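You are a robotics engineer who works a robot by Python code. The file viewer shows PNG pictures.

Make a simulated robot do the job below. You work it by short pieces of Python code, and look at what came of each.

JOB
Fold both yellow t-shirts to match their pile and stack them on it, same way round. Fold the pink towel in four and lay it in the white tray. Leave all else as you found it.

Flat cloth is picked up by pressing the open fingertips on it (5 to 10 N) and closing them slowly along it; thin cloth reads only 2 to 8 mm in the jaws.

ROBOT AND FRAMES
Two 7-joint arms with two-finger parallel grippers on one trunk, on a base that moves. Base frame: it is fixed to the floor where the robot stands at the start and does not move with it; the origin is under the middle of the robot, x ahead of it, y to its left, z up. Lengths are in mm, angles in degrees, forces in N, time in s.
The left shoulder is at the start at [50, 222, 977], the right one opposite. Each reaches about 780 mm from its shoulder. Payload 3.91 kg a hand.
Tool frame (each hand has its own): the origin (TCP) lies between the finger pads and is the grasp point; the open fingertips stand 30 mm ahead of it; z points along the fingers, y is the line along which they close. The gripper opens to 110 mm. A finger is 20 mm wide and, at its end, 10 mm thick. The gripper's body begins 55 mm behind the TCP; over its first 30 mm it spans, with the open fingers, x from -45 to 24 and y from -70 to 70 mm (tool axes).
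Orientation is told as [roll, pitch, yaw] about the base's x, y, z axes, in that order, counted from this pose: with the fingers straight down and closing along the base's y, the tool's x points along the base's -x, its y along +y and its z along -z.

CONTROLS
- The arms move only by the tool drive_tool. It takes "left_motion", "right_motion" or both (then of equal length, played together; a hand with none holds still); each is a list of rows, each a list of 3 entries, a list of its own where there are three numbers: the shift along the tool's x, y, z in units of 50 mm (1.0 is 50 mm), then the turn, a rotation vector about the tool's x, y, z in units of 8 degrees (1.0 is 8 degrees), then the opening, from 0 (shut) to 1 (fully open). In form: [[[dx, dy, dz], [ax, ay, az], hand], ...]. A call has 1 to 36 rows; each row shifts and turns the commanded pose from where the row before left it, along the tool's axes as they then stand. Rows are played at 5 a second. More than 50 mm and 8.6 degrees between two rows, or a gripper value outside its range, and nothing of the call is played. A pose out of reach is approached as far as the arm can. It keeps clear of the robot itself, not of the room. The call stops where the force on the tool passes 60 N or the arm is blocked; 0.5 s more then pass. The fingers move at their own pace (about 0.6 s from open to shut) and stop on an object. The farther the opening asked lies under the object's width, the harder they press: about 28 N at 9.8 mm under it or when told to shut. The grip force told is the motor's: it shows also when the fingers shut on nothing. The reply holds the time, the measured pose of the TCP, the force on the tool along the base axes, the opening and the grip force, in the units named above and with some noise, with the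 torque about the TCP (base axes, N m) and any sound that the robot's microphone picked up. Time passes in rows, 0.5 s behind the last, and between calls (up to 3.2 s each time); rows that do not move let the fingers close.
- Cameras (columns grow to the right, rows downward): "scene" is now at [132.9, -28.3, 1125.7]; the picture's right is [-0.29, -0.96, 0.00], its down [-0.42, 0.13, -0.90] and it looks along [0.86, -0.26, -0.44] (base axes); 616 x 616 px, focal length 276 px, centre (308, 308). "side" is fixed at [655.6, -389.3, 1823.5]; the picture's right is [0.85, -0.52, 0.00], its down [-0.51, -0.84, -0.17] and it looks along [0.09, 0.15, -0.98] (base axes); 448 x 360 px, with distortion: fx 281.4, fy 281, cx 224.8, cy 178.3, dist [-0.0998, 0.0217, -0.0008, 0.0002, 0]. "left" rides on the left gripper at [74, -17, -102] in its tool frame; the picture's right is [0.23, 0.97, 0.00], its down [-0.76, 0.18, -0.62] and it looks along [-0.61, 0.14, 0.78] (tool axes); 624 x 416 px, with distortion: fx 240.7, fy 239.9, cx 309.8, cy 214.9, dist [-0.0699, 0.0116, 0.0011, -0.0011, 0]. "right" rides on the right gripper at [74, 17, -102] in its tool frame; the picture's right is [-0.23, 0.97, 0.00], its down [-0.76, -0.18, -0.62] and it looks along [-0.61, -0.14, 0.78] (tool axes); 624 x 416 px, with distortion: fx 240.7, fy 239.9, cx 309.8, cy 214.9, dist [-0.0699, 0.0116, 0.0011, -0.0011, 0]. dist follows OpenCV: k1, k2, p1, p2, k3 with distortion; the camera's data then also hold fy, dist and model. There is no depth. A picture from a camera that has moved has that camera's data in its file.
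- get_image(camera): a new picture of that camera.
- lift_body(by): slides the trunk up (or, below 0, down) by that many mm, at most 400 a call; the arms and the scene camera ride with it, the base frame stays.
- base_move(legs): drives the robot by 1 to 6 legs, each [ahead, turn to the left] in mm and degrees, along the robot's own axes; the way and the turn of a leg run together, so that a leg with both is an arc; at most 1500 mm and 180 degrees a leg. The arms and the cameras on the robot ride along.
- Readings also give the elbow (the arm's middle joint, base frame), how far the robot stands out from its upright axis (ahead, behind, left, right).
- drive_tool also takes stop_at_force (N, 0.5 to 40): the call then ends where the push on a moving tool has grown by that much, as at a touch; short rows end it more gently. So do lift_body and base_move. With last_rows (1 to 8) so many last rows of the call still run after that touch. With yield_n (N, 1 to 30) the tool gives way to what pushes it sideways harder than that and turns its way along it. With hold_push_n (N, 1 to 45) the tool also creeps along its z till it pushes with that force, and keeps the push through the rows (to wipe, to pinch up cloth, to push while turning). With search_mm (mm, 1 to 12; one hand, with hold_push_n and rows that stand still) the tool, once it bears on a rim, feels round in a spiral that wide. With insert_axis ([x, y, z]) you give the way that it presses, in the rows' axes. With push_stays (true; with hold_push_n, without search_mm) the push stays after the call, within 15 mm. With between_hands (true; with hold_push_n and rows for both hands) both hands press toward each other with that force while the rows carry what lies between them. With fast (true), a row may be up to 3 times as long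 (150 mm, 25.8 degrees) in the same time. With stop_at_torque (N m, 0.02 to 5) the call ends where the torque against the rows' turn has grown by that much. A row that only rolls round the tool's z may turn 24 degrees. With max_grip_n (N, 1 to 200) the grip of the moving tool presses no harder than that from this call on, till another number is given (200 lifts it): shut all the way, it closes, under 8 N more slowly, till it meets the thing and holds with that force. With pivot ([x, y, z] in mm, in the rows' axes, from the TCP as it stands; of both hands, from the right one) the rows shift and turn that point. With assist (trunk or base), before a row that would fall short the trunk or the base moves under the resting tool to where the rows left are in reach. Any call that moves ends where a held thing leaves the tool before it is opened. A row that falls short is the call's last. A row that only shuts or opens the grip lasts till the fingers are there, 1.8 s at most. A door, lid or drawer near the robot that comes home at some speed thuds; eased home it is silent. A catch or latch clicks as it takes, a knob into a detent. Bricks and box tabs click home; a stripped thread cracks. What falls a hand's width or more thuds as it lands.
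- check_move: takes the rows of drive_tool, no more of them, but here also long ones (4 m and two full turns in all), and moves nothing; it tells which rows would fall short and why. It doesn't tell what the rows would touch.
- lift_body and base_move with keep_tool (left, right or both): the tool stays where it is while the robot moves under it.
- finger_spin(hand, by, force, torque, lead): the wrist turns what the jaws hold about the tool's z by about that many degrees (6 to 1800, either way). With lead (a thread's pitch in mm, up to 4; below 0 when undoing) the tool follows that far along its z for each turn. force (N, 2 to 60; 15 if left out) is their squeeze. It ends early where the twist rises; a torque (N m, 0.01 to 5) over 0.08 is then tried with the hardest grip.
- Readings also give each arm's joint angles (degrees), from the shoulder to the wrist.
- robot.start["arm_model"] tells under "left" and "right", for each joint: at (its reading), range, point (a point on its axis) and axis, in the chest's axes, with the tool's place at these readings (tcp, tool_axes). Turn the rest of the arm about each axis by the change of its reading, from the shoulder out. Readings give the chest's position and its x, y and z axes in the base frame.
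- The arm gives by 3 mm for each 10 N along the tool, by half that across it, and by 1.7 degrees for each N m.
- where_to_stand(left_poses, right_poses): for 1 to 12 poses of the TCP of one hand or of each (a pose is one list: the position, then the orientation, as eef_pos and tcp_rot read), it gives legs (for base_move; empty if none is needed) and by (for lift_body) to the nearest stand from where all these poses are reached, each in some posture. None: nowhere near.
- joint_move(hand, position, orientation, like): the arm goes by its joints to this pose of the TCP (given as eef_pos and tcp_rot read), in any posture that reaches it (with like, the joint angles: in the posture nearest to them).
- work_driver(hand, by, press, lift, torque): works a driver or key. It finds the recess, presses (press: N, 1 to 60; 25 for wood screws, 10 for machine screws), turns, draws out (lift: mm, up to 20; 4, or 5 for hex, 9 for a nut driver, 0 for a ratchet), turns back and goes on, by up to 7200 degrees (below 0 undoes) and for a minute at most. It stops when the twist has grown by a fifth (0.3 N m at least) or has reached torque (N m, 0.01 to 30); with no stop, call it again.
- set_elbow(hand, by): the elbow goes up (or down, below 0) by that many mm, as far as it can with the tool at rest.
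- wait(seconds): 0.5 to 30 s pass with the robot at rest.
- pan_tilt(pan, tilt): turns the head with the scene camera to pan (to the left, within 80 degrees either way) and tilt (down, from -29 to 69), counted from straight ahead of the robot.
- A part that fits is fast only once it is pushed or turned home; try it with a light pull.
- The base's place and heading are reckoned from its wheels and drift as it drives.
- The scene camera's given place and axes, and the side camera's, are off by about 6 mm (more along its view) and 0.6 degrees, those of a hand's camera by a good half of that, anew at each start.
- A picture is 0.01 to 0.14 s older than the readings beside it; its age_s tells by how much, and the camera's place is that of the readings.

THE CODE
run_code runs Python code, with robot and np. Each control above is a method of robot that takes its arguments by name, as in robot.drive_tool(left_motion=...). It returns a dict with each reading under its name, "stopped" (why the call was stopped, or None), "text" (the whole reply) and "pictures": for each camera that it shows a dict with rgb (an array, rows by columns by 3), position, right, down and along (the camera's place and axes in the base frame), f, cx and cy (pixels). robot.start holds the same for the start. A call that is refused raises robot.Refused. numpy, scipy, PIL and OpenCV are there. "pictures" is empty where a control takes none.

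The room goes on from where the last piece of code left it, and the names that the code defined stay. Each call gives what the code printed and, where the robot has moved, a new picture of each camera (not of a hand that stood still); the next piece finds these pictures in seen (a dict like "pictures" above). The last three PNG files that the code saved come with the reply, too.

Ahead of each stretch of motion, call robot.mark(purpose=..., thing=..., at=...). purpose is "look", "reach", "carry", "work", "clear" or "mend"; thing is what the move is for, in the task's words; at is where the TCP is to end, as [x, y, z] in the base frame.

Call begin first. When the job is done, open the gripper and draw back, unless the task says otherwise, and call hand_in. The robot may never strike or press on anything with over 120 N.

Request:
begin()

```text
The code runs in /workdir/runs/start0.
time_s: 0.0
left_eef_pos: [470.1, 133.4, 1015.1]
left_tcp_rot: [-0.1, 0.0, 0.0]
left_ft_force: [0.0, 0.0, 0.0]
left_wrist_torque: [0.0, 0.0, 0.0]
left_finger_gap: 110.0
left_finger_force: 0.1
left_joint angles: [132.1, 24.4, -112.3, 76.0, -52.9, 96.9, -133.7]
left_elbow: [262.0, 328.0, 1158.0]
right_eef_pos: [381.6, -229.0, 1028.8]
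right_tcp_rot: [-0.1, 0.0, 0.1]
right_ft_force: [0.0, 0.0, 0.0]
right_wrist_torque: [0.0, 0.0, 0.0]
right_finger_gap: 110.0
right_finger_force: 0.1
right_joint angles: [151.1, 44.1, -124.3, 99.0, -48.5, 97.4, -135.6]
right_elbow: [169.0, -417.0, 1169.0]
trunk travel left (down, up): [-219.0, 264.0]
robot x, y, heading: [-2.0, 0.1, -0.1]
stands out: [520.0, 290.0, 400.0, 490.0]
chest position: [-0.0, -0.0, 976.8]
chest axes: [[1.0, 0.0, 0.0], [0.0, 1.0, 0.0], [0.0, 0.0, 1.0]]
head pan, tilt: [-16.9, 26.0]
at 0 s; pictures: scene, right, left, side
```

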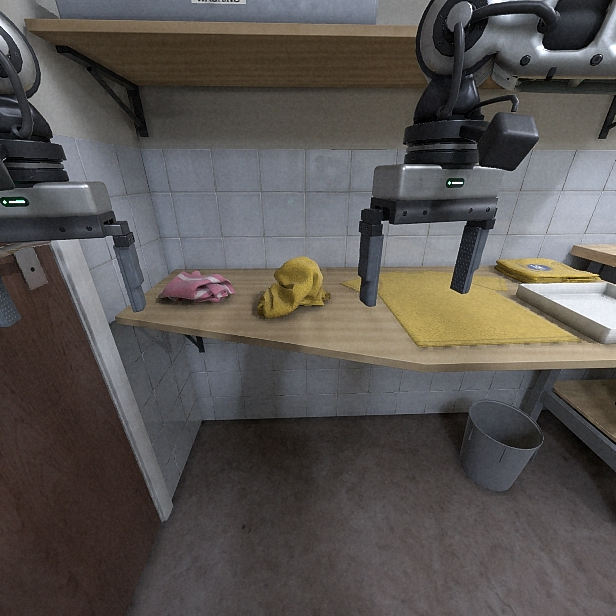

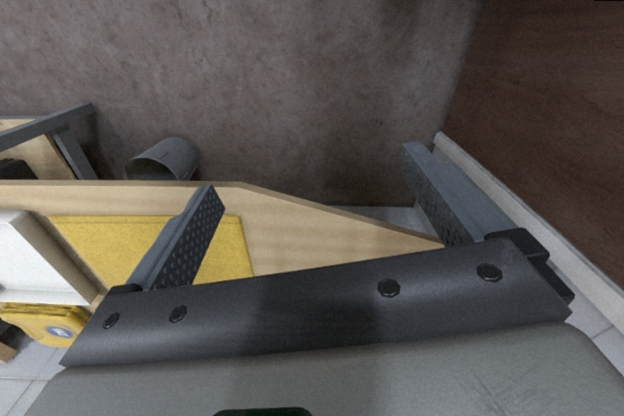

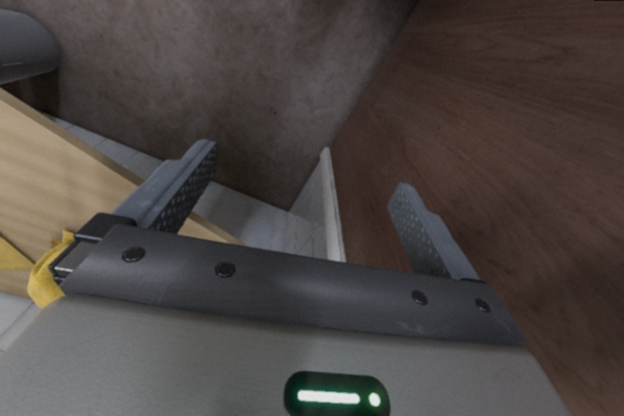

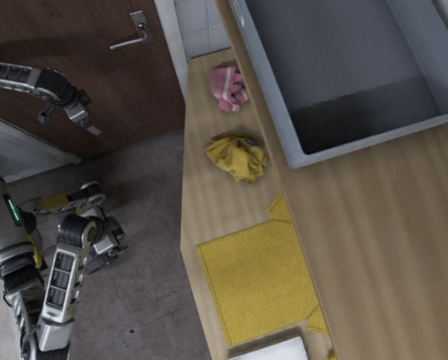

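```python
import numpy as np, cv2
from PIL import Image
s=robot.start
print(s.keys())
for k,v in s['pictures'].items():
    print(k,{a:(b if a!='rgb' else b.shape) for a,b in v.items()})
print(s['arm_model'])
def up(rgb,box,k,name):
    x0,y0,x1,y1=box
    im=Image.fromarray(rgb[y0:y1,x0:x1]).resize(((x1-x0)*k,(y1-y0)*k),Image.BICUBIC); im.save(name)
up(s['pictures']['scene']['rgb'],(300,220,616,400),4,'a.png')
up(s['pictures']['scene']['rgb'],(100,220,400,400),4,'b.png')
up(s['pictures']['side']['rgb'],(150,20,380,360),4,'c.png')
```

```text
dict_keys(['stopped', 'text', 'time_s', 'left_eef_pos', 'left_tcp_rot', 'left_ft_force', 'left_wrist_torque', 'left_finger_gap', 'left_finger_force', 'left_joint angles', 'left_elbow', 'right_eef_pos', 'right_tcp_rot', 'right_ft_force', 'right_wrist_torque', 'right_finger_gap', 'right_finger_force', 'right_joint angles', 'right_elbow', 'trunk travel left (down, up)', 'robot x, y, heading', 'stands out', 'chest position', 'chest axes', 'head pan, tilt', 'pictures', 'arm_model'])
scene {'position': array([ 132.9,  -28.3, 1125.7]), 'right': array([-0.2904, -0.9569,  0.    ]), 'down': array([-0.4197,  0.1274, -0.8987]), 'along': array([ 0.86  , -0.261 , -0.4386]), 'f': 276.5, 'cx': 308.0, 'cy': 308.0, 'age_s': 0.022, 'rgb': (616, 616, 3)}
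right {'position': array([ 307.7, -212.8, 1130.1]), 'right': array([ 2.241e-01,  9.746e-01, -7.000e-04]), 'down': array([ 0.7635, -0.1752,  0.6215]), 'along': array([ 0.6056, -0.1397, -0.7834]), 'f': 240.7, 'cx': 309.8, 'cy': 214.9, 'fy': 239.9, 'dist': array([-0.0699,  0.0116,  0.0011, -0.0011,  0.    ]), 'model': 'radial', 'age_s': 0.04, 'rgb': (416, 624, 3)}
left {'position': array([ 396.3,  117.1, 1117.8]), 'right': array([-2.278e-01,  9.737e-01,  2.000e-04]), 'down': array([0.7624, 0.1782, 0.622 ]), 'along': array([ 0.6056,  0.1419, -0.7831]), 'f': 240.7, 'cx': 309.8, 'cy': 214.9, 'fy': 239.9, 'dist': array([-0.0699,  0.0116,  0.0011, -0.0011,  0.    ]), 'model': 'radial', 'age_s': 0.023, 'rgb': (416, 624, 3)}
side {'position': array([ 655.6, -389.3, 1823.5]), 'right': array([ 0.8536, -0.5209,  0.    ]), 'down': array([-0.5129, -0.8406, -0.1743]), 'along': array([ 0.0908,  0.1488, -0.9847]), 'f': 281.4, 'cx': 224.8, 'cy': 178.3, 'fy': 281.0, 'dist': array([-0.0998,  0.0217, -0.0008,  0.0002,  0.    ]), 'model': 'radial', 'age_s': 0.04, 'rgb': (360, 448, 3)}
{'left': {'at': [132.08, 24.37, -112.34, 75.99, -52.88, 96.94, -133.73], 'range': [[-66.0, 170.0], [-23.0, 147.0], [-147.0, 147.0], [2.0, 144.0], [-164.0, 164.0], [-115.0, 115.0], [-172.0, 172.0]], 'point': [[50.0, 157.8, 0.0], [50.0, 222.2, 0.0], [110.4, 259.1, 54.5], [262.0, 328.2, 181.2], [335.7, 274.1, 204.4], [469.9, 133.6, 228.3], [470.0, 133.5, 173.3]], 'axis': [[0.0, -1.0, 0.0], [-0.6702, 0.0, 0.7422], [-0.6761, -0.4126, -0.6105], [0.5035, 0.3463, -0.7916], [-0.6856, 0.7176, -0.1222], [0.7231, 0.6908, -0.0002], [-0.0008, 0.0011, 1.0]], 'slides': [False, False, False, False, False, False, False], 'tcp': [470.1, 133.4, 38.3], 'tool_axes': [[-1.0, 0.0006, -0.0008], [0.0006, 1.0, -0.0011], [0.0008, -0.0011, -1.0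]]}, 'right': {'at': [151.08, 44.06, -124.29, 99.05, -48.51, 97.44, -135.58], 'range': [[-66.0, 170.0], [-23.0, 147.0], [-147.0, 147.0], [2.0, 144.0], [-164.0, 164.0], [-115.0, 115.0], [-172.0, 172.0]], 'point': [[50.0, -157.8, 0.0], [50.0, -222.2, 0.0], [81.0, -284.3, 56.2], [168.8, -417.3, 191.8], [243.3, -365.1, 216.8], [381.7, -228.8, 242.0], [381.7, -228.9, 187.0]], 'axis': [[0.0, -1.0, 0.0], [0.8753, 0.0, -0.4836], [0.3475, -0.6954, 0.629], [-0.5337, 0.4048, 0.7425], [0.7067, 0.6957, 0.1287], [-0.7014, 0.7127, -0.0006], [-0.0001, -0.001, -1.0]], 'slides': [False, False, False, False, False, False, False], 'tcp': [381.6, -229.0, 52.0], 'tool_axes': [[-1.0, -0.0021, 0.0001], [-0.0021, 1.0, -0.001], [-0.0001, -0.001, -1.0]]}}
at 0 s; pictures: a.png, b.png, c.png
```

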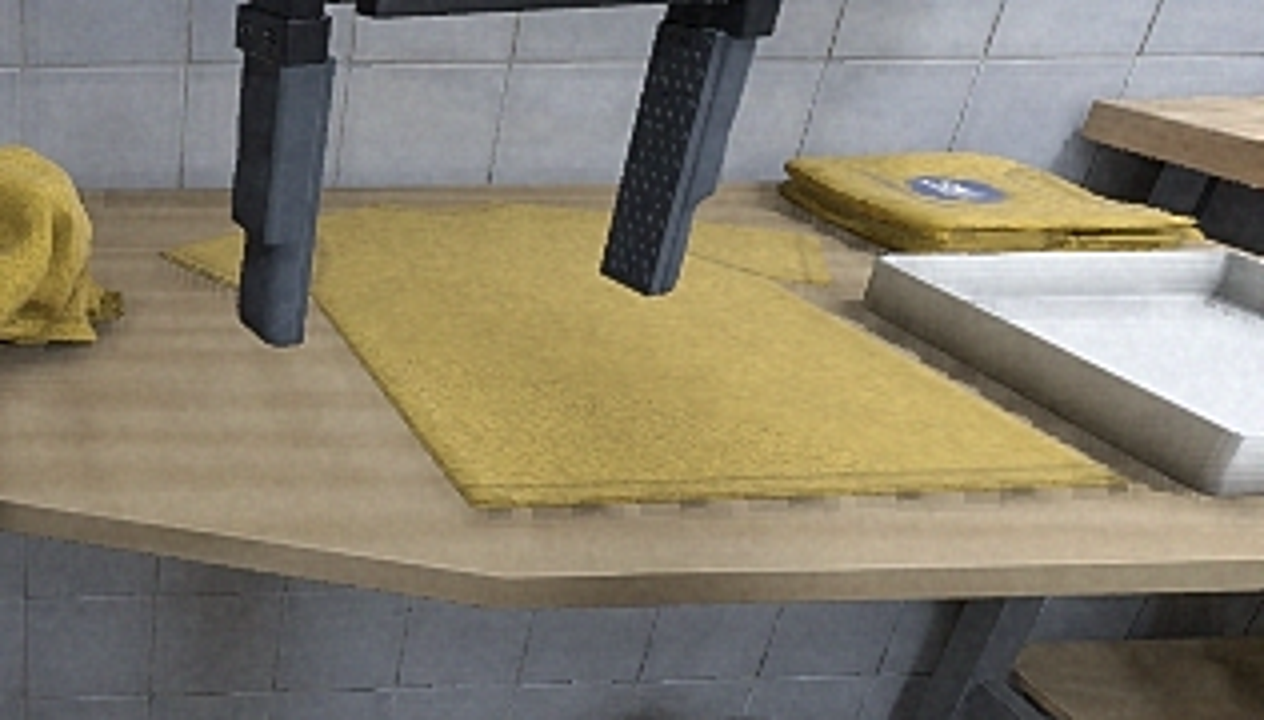

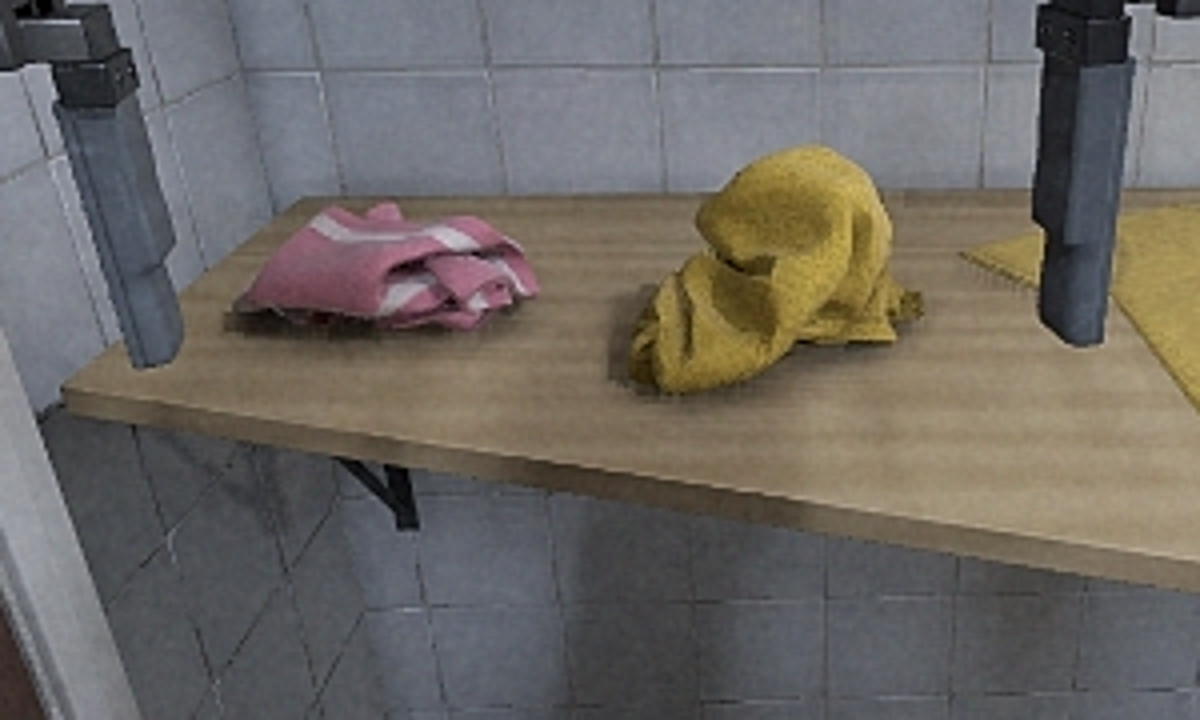

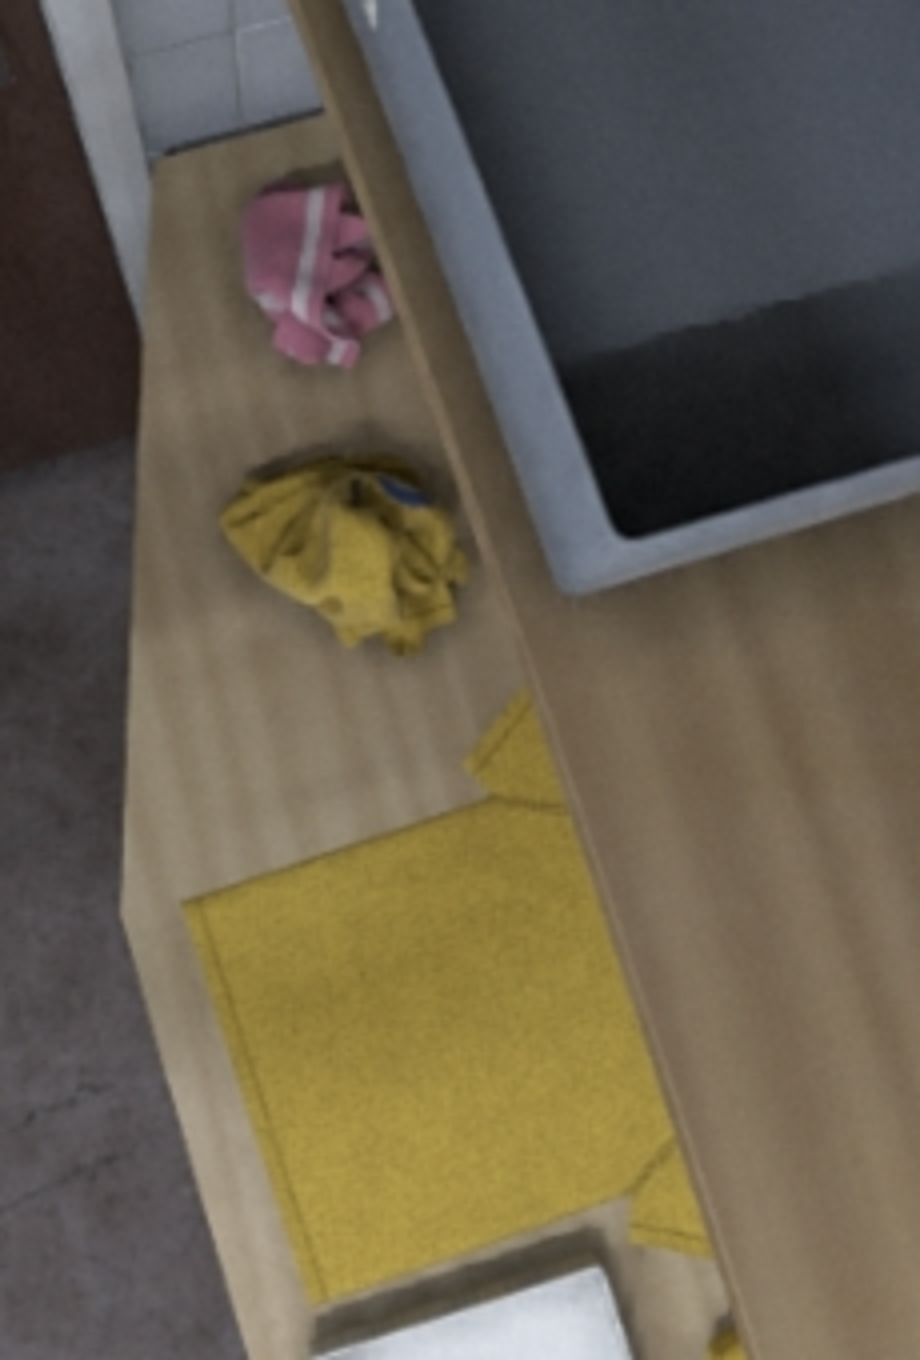

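```python
def Kd(c):
    K=np.array([[c['f'],0,c['cx']],[0,c.get('fy',c['f']),c['cy']],[0,0,1.]])
    d=np.array(c.get('dist',np.zeros(5)),float)
    return K,d
def Rc(c): return np.stack([c['right'],c['down'],c['along']],1).astype(float)
def ray(c,u,v):
    K,d=Kd(c)
    p=cv2.undistortPointsIter(np.array([[[u,v]]],float),K,d,None,None,(3,50,1e-9))[0,0]
    r=Rc(c)@np.array([p[0],p[1],1.]); return r/np.linalg.norm(r)
def onz(c,u,v,z):
    r=ray(c,u,v); o=np.array(c['position'],float); return o+r*(z-o[2])/r[2]
def proj(c,P):
    P=np.atleast_2d(np.array(P,float)); q=(P-c['position'])@Rc(c)
    K,d=Kd(c); x=q[:,0]/q[:,2]; y=q[:,1]/q[:,2]; r2=x*x+y*y
    k=1+d[0]*r2+d[1]*r2*r2+d[4]*r2**3
    xd=x*k+2*d[2]*x*y+d[3]*(r2+2*x*x); yd=y*k+d[2]*(r2+2*y*y)+2*d[3]*x*y
    uv=np.stack([K[0,0]*xd+K[0,2],K[1,1]*yd+K[1,2]],1); uv[q[:,2]<=1]=-1e4
    return uv
def tri(*obs):
    A=np.zeros((3,3));b=np.zeros(3)
    for c,u,v in obs:
        r=ray(c,u,v);M=np.eye(3)-np.outer(r,r);A+=M;b+=M@c['position']
    P=np.linalg.solve(A,b)
    return P.round(1),[np.round(proj(c,P)[0]-[u,v],1) for c,u,v in obs]
S0=s['pictures']
sc=S0['scene'];sd=S0['side']
def a_(x,y): return (300+x/4-.5,220+y/4-.5)
def b_(x,y): return (100+x/4-.5,220+y/4-.5)
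def c_(x,y): return (150+x/4-.5,20+y/4-.5)
print('hemL',tri((sc,*a_(475,507)),(sd,*c_(183,905))))
print('hemR',tri((sc,*a_(1125,484)),(sd,*c_(313,1304))))
print('sleeveL',tri((sc,*a_(160,255)),(sd,*c_(527,690))))
print('sleeveR',tri((sc,*a_(832,283)),(sd,*c_(632,1241))))
print('kink',tri((sc,*a_(505,577)),(sd,*c_(121,915))))
print('corner',tri((sc,*b_(62,387)),(sd,*c_(155,160))))
print('tray',tri((sc,*a_(880,256)),(sd,*c_(603,1268))))
```

```text
hemL (array([ 531.5, -389.7,  799.2]), [array([-0.7, -0.1]), array([-0.1,  0.4])])
hemR (array([ 450.2, -743.7,  797.3]), [array([-1.4, -0.1]), array([-0.2,  0.6])])
sleeveL (array([ 903.8, -378.4,  803.7]), [array([2.8, 0.4]), array([-0.3, -2.5])])
sleeveR (array([ 714.1, -846.8,  799.5]), [array([-1.1, -0. ]), array([-0.2,  0.8])])
kink (array([ 479.2, -368.4,  796.9]), [array([-0.6, -0.1]), array([-0.1,  0.3])])
corner (array([880.2, 265. , 795. ]), [array([-0.5, -0.1]), array([0.1, 0.2])])
tray (array([ 679.1, -836. ,  835.7]), [array([-1.2,  0. ]), array([-0.2,  0.9])])
at 0 s; pictures: none, as the robot has not moved
```

```python
from PIL import ImageDraw
ZT=797.
def ortho(c,z=ZT,xr=(350,1200),yr=(-1300,400),k=0.8,name=None,grid=100,pts=(),rot=0.,org=(0,0)):
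    # picture: up = +x', left = +y' of a frame turned by rot about org
    xs=np.arange(xr[1],xr[0],-1/k); ys=np.arange(yr[1],yr[0],-1/k)
    Y,X=np.meshgrid(ys,xs); a=np.radians(rot)
    Xb=org[0]+X*np.cos(a)-Y*np.sin(a); Yb=org[1]+X*np.sin(a)+Y*np.cos(a)
    P=np.stack([Xb.ravel(),Yb.ravel(),np.full(X.size,z)],1)
    uv=proj(c,P).astype(np.float32)
    q=(P-c['position'])@Rc(c); bad=(np.hypot(q[:,0],q[:,1])>2.2*q[:,2]); uv[bad]=-1e4
    im=cv2.remap(c['rgb'],uv[:,0].reshape(X.shape),uv[:,1].reshape(X.shape),cv2.INTER_CUBIC)
    raw=im.copy()
    im=Image.fromarray(im); d=ImageDraw.Draw(im,'RGBA')
    if grid:
        for x in range(int(np.ceil(xr[0]/grid))*grid,int(xr[1])+1,grid):
            r=(xr[1]-x)*k; d.line([(0,r),(im.width,r)],fill=(0,255,255,70)); d.text((2,r),str(x),fill=(255,0,0,255))
        for y in range(int(np.ceil(yr[0]/grid))*grid,int(yr[1])+1,grid):
            r=(yr[1]-y)*k; d.line([(r,0),(r,im.height)],fill=(0,255,255,70)); d.text((r+2,2),str(y),fill=(255,0,0,255))
    for p in pts:
        r=(xr[1]-p[0])*k; cc=(yr[1]-p[1])*k; d.ellipse([cc-3,r-3,cc+3,r+3],outline=(255,0,0,255))
    if name: im.save(name)
    return raw
ortho(sc,name='a.png',xr=(300,1300),yr=(-1400,400)); ortho(sd,name='b.png',xr=(300,1300),yr=(-1400,400));
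```

```text
at 0 s; pictures: a.png, b.png
```

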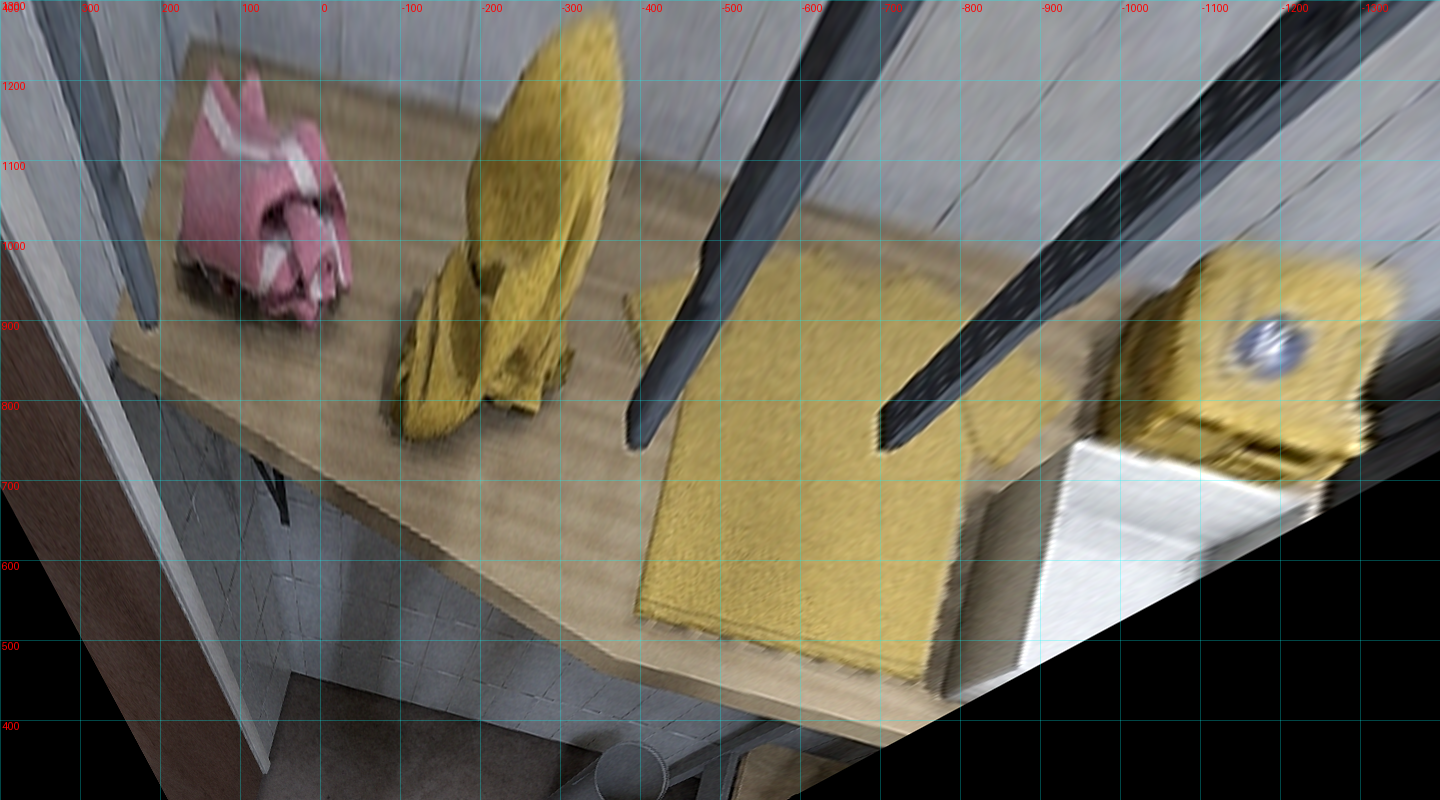

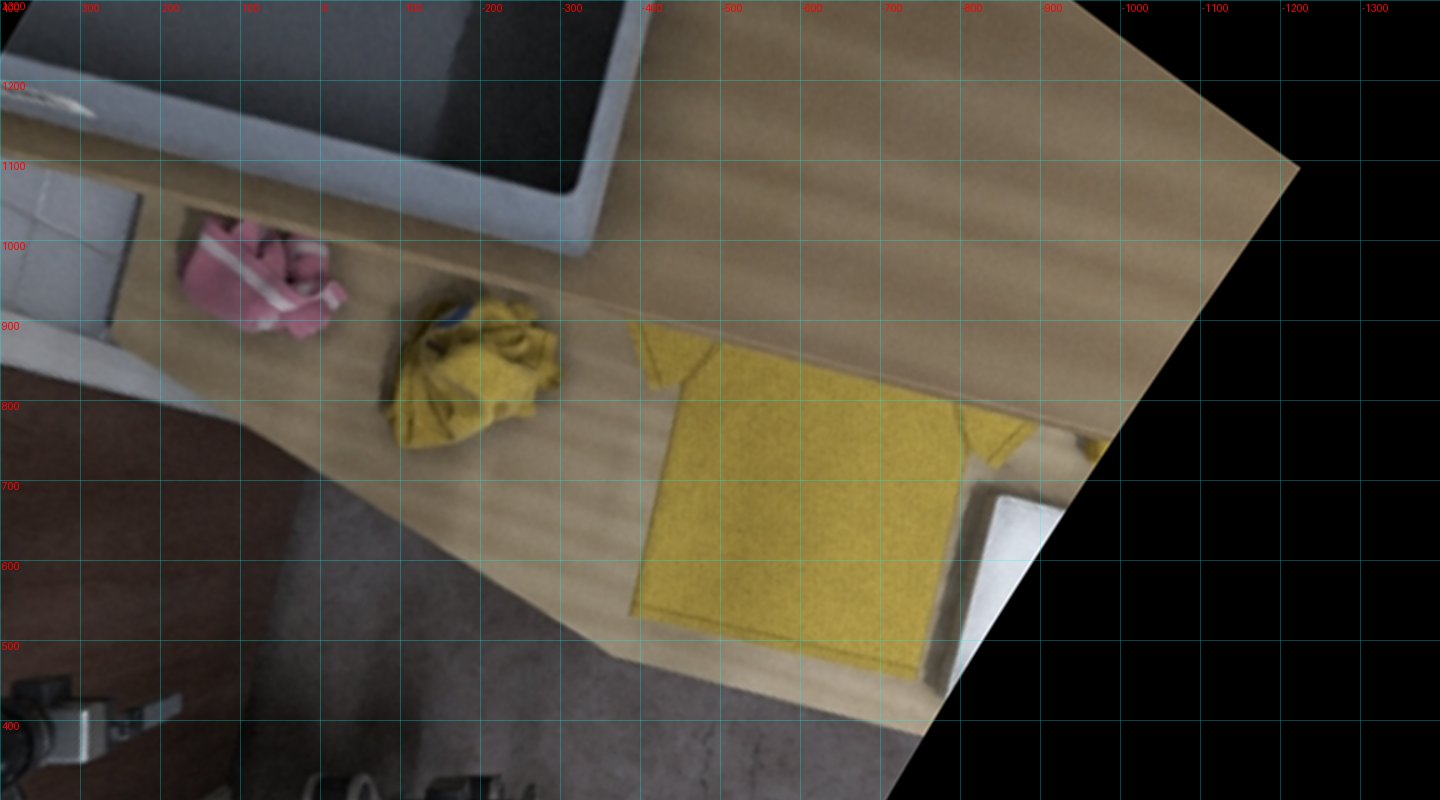

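```python
robot.mark(purpose="look",thing="pile of yellow t-shirts",at=[381.6,-229.0,1028.8])
r=robot.pan_tilt(pan=-58,tilt=30)
print(r['text'])
c1=robot.get_image(camera='scene')['pictures']['scene']
Image.fromarray(c1['rgb']).resize((1232,1232),Image.BICUBIC).save('a.png')
```

```text
time_s: 1.5
left_eef_pos: [470.1, 133.3, 1015.1]
left_tcp_rot: [-0.1, 0.0, 0.0]
left_ft_force: [0.0, 0.0, 0.1]
left_wrist_torque: [0.0, 0.01, 0.0]
left_finger_gap: 110.0
left_finger_force: 0.1
left_joint angles: [132.1, 24.4, -112.3, 76.0, -52.9, 96.9, -133.7]
left_elbow: [262.0, 328.0, 1158.0]
right_eef_pos: [381.6, -229.0, 1028.8]
right_tcp_rot: [-0.1, 0.0, 0.1]
right_ft_force: [0.0, 0.0, 0.0]
right_wrist_torque: [0.0, 0.0, 0.0]
right_finger_gap: 110.0
right_finger_force: 0.0
right_joint angles: [151.1, 44.1, -124.3, 99.0, -48.5, 97.4, -135.6]
right_elbow: [169.0, -417.0, 1169.0]
trunk travel left (down, up): [-219.0, 264.0]
robot x, y, heading: [-2.0, 0.1, -0.1]
stands out: [520.0, 290.0, 400.0, 490.0]
chest position: [-0.0, -0.0, 976.8]
chest axes: [[1.0, 0.0, 0.0], [0.0, 1.0, 0.0], [0.0, 0.0, 1.0]]
head pan, tilt: [-58.1, 29.9]
at 1 s; pictures: scene, side, a.png
```

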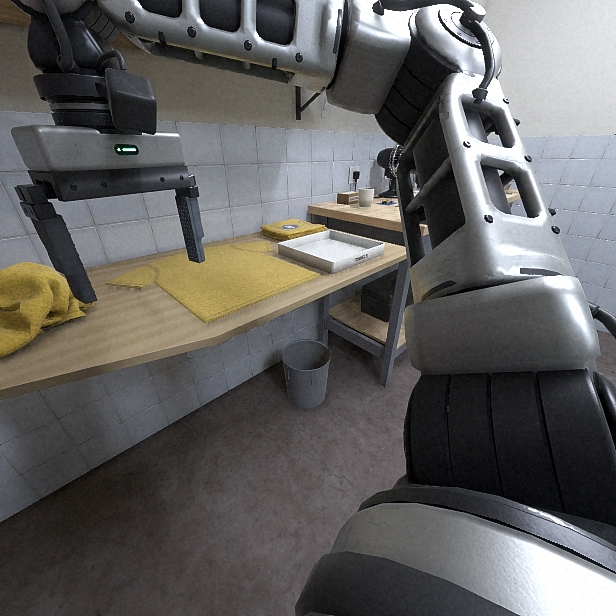

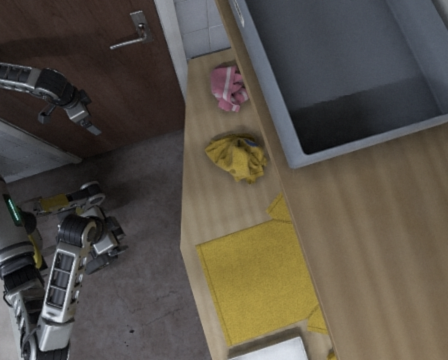

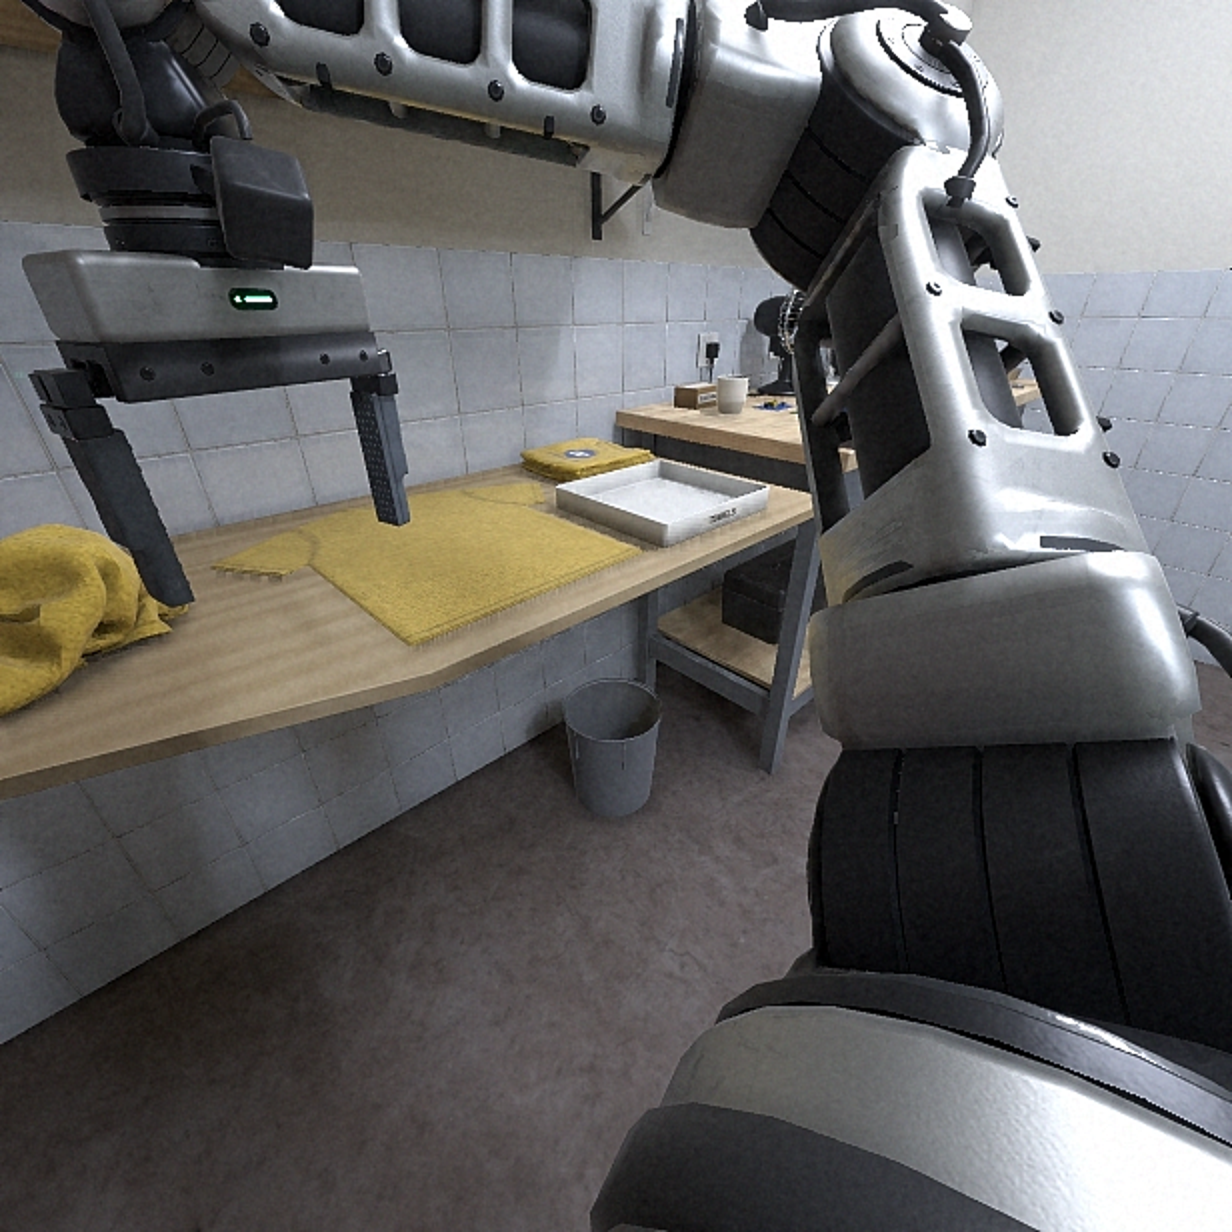

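```python
ROT=-14.3
def B(p):
    a=np.radians(ROT); p=np.array(p,float); q=p.copy()
    q[...,0]=p[...,0]*np.cos(a)+p[...,1]*np.sin(a); q[...,1]=-p[...,0]*np.sin(a)+p[...,1]*np.cos(a); return q
def W(p):
    a=np.radians(ROT); p=np.array(p,float); q=p.copy()
    q[...,0]=p[...,0]*np.cos(a)-p[...,1]*np.sin(a); q[...,1]=p[...,0]*np.sin(a)+p[...,1]*np.cos(a); return q
np.set_printoptions(suppress=True,precision=1,linewidth=160)
def avg(cam,n=6):
    cs=[robot.get_image(camera=cam)['pictures'][cam] for i in range(n)]
    c=dict(cs[-1]); c['rgb']=np.mean([x['rgb'] for x in cs],0).round().astype(np.uint8); return c
c1=avg('scene')
ortho(c1,name='a.png',xr=(450,1250),yr=(-1250,100),k=1,rot=ROT)
up(c1['rgb'],(240,195,420,285),8,'b.png')
cr=avg('right')
up(cr['rgb'],(0,190,160,380),6,'c.png')
# shelf: front top edge from side view, at scene row
for (u,v) in [(224,22),(282,170),(331,345)]:
    print([B(onz(sd,u,v,z)) for z in (1400,1450,1500)])
for (u,v) in [(100,20),(300,24),(400,26),(300,35),(300,85),(200,85)]:
    r_=B(ray(sc,u,v)); o=B(sc['position']); print(u,v,[o+r_*(x-o[0])/r_[0] for x in (800,850,900,1170)])
print('bin',B(onz(c1,305,406,0)),B(onz(c1,305,400,0)),'leg',B(onz(c1,384,386,0)))
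print('door frame',B(onz(sc,165,520,0)),B(onz(sc,203,421,0)))
```

```text
[array([ 833.9,  122.9, 1400. ]), array([ 821.8,   83. , 1450. ]), array([ 809.7,   43.1, 1500. ])]
[array([ 841.6, -157.1, 1400. ]), array([ 828.6, -164. , 1450. ]), array([ 815.6, -170.9, 1500. ])]
[array([ 828.2, -423.5, 1400. ]), array([ 816.8, -398.9, 1450. ]), array([ 805.3, -374.3, 1500. ])]
100 20 [array([ 800. ,  335.8, 1363.8]), array([ 850. ,  360.6, 1381.7]), array([ 900. ,  385.5, 1399.6]), array([1170. ,  519.8, 1496.4])]
300 24 [array([ 800. ,  -10.3, 1364.2]), array([ 850. ,  -11.5, 1382.2]), array([ 900. ,  -12.7, 1400.1]), array([1170. ,  -19.1, 1497.1])]
400 26 [array([ 800. , -190.9, 1364.5]), array([ 850. , -205.7, 1382.4]), array([ 900. , -220.5, 1400.4]), array([1170. , -300.3, 1497.5])]
300 35 [array([ 800. ,  -10.1, 1349.5]), array([ 850. ,  -11.3, 1366.4]), array([ 900. ,  -12.5, 1383.2]), array([1170. ,  -18.8, 1474.2])]
300 85 [array([ 800. ,   -9.2, 1277.5]), array([ 850. ,  -10.3, 1288.9]), array([ 900. ,  -11.4, 1300.3]), array([1170. ,  -17.3, 1362. ])]
200 85 [array([ 800. ,  180.1, 1275.5]), array([ 850. ,  193.3, 1286.8]), array([ 900. ,  206.4, 1298.1]), array([1170. ,  277.4, 1359. ])]
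bin [ 809.7 -707.5    0. ] [ 837.6 -733.7    0. ] leg [  610.7 -1110.6     0. ]
door frame [719.9 495.9   0. ] [1163.7  490.     0. ]
at 1 s; pictures: a.png, b.png, c.png
```

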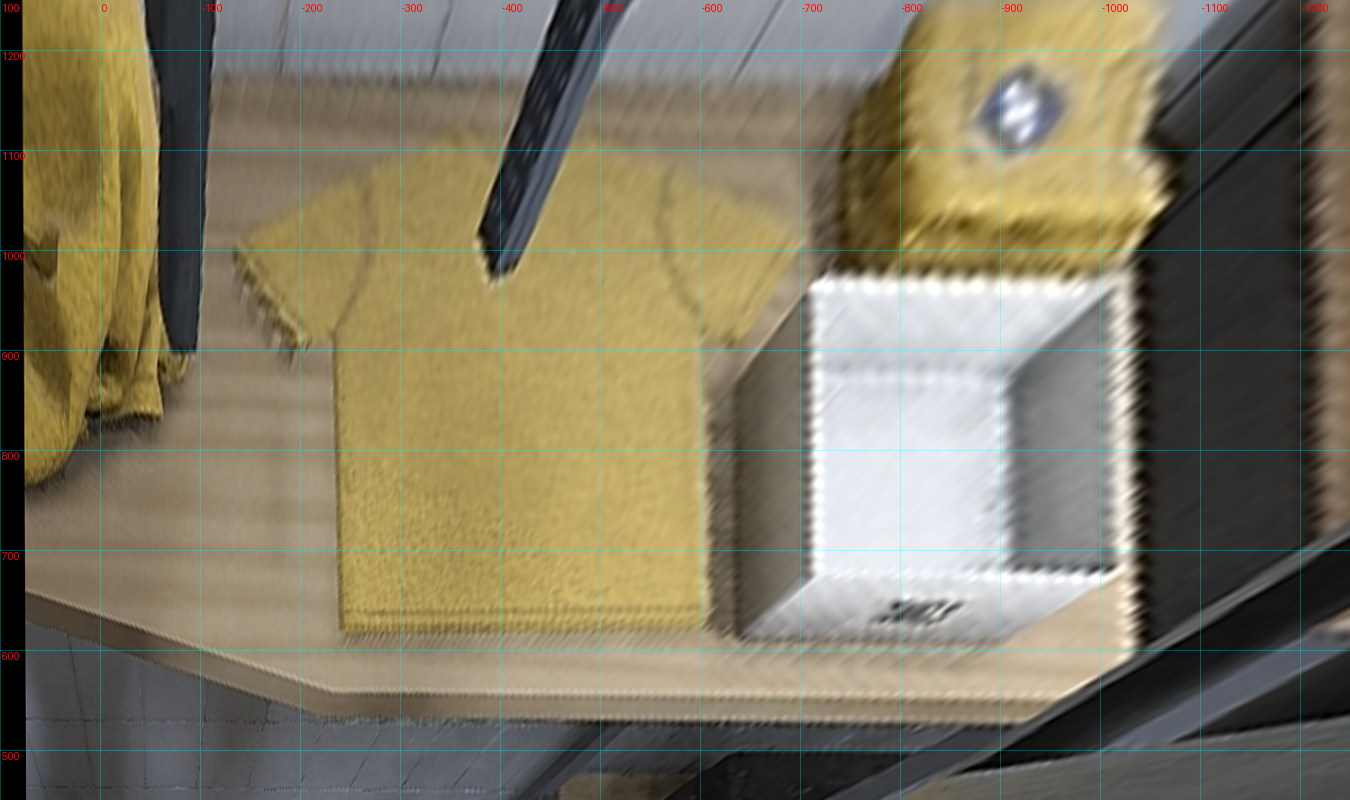

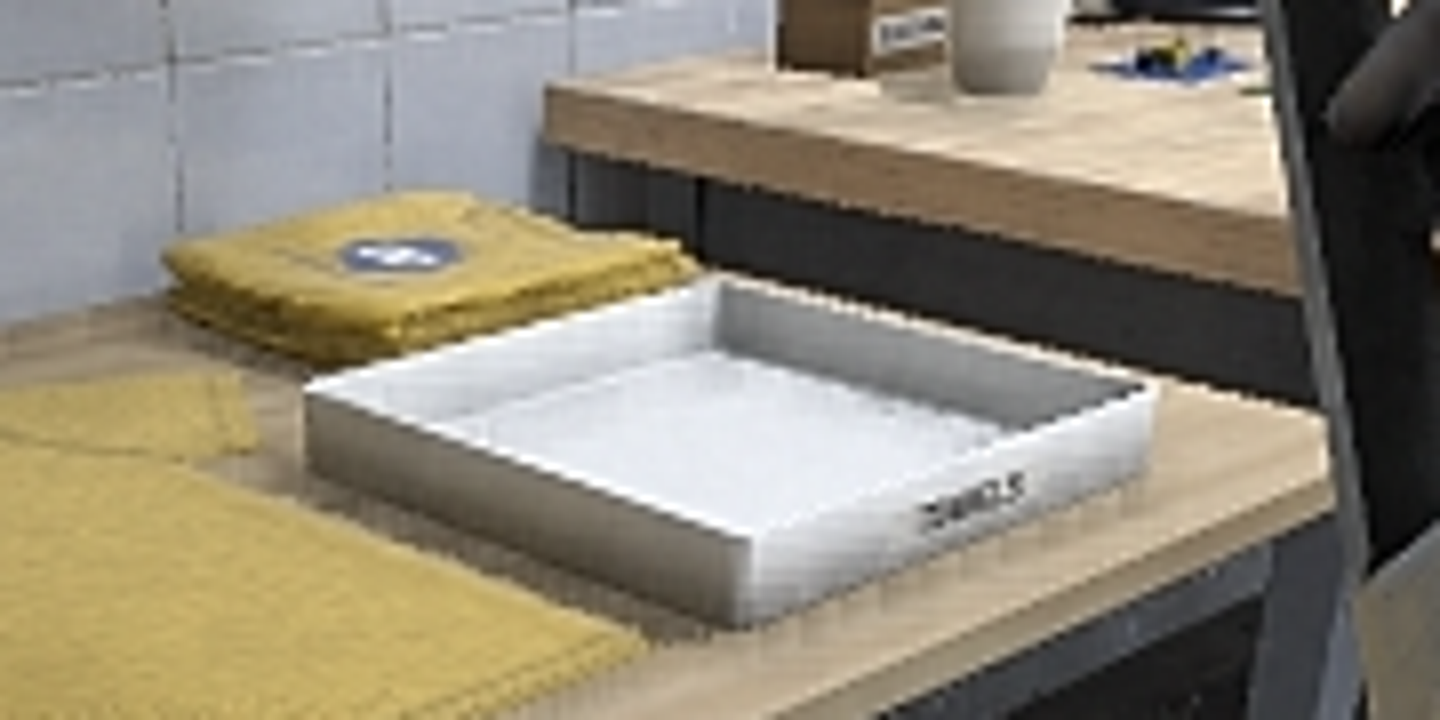

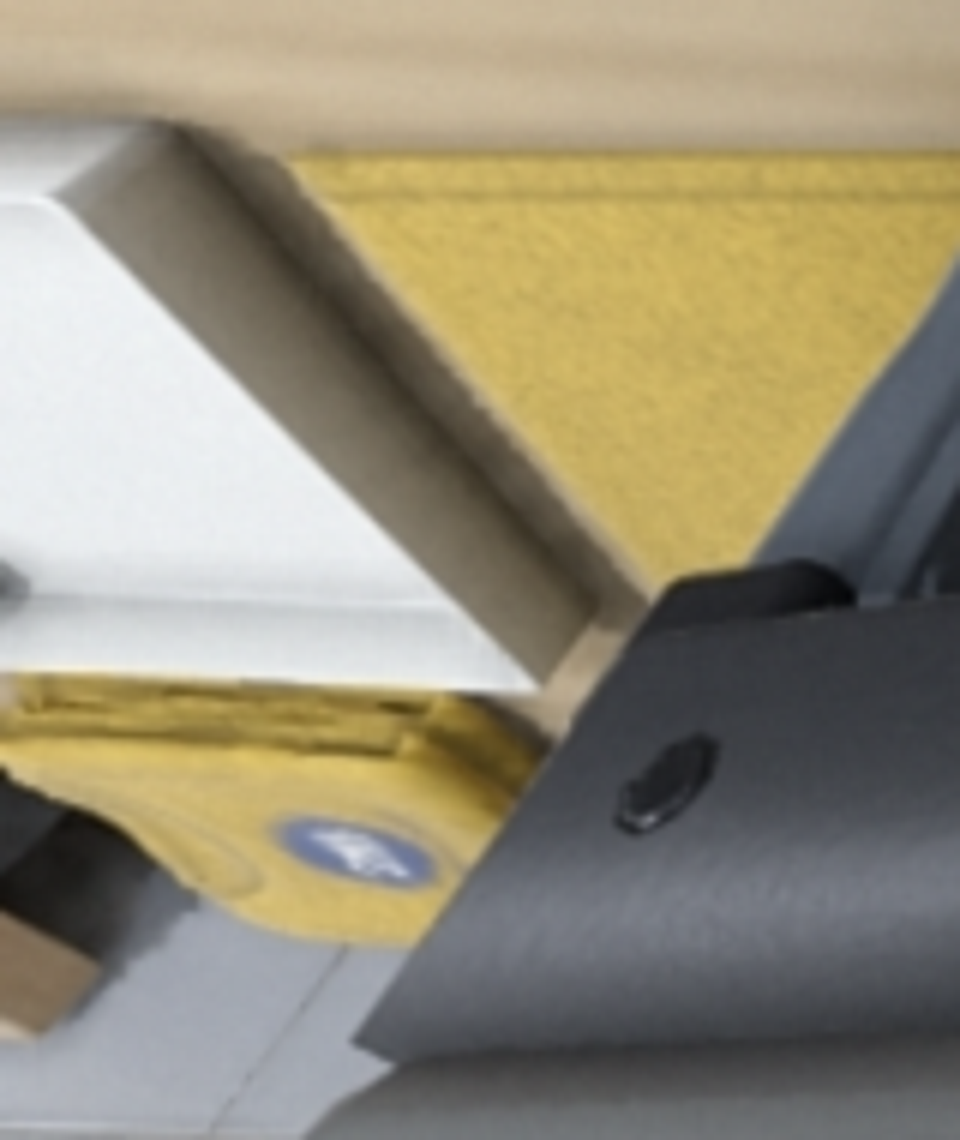

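```python
def b2(x,y): return (240+x/8-.5,195+y/8-.5)
def c2(x,y): return (0+x/6-.5,190+y/6-.5)
P,e=tri((c1,*b2(402,255)),(cr,*c2(355,852)));print('logo',B(P),e)
P,e=tri((c1,*b2(305,385)),(cr,*c2(542,692)));print('tray far left',B(P),e)
P,e=tri((c1,*b2(752,538)),(cr,*c2(50,198)));print('tray near left',B(P),e)
ortho(c1,z=835,name='a.png',xr=(850,1200),yr=(-1050,-650),k=2.5,rot=ROT,grid=50)
ortho(cr,z=835,name='b.png',xr=(850,1200),yr=(-1050,-650),k=2.5,rot=ROT,grid=50)
ortho(sc,z=835,name='c.png',xr=(850,1200),yr=(-1050,-650),k=2.5,rot=ROT,grid=50);
```

```text
logo [1022.5 -827.5  836.8] [array([ 0.5, -1. ]), array([ 1.9, -1.2])]
tray far left [ 866.8 -639.3  838.2] [array([ 0.6, -0.9]), array([ 2. , -0.9])]
tray near left [ 609.1 -642.5  837.3] [array([ 0.8, -1.4]), array([ 3.7, -1. ])]
at 1 s; pictures: a.png, b.png, c.png
```

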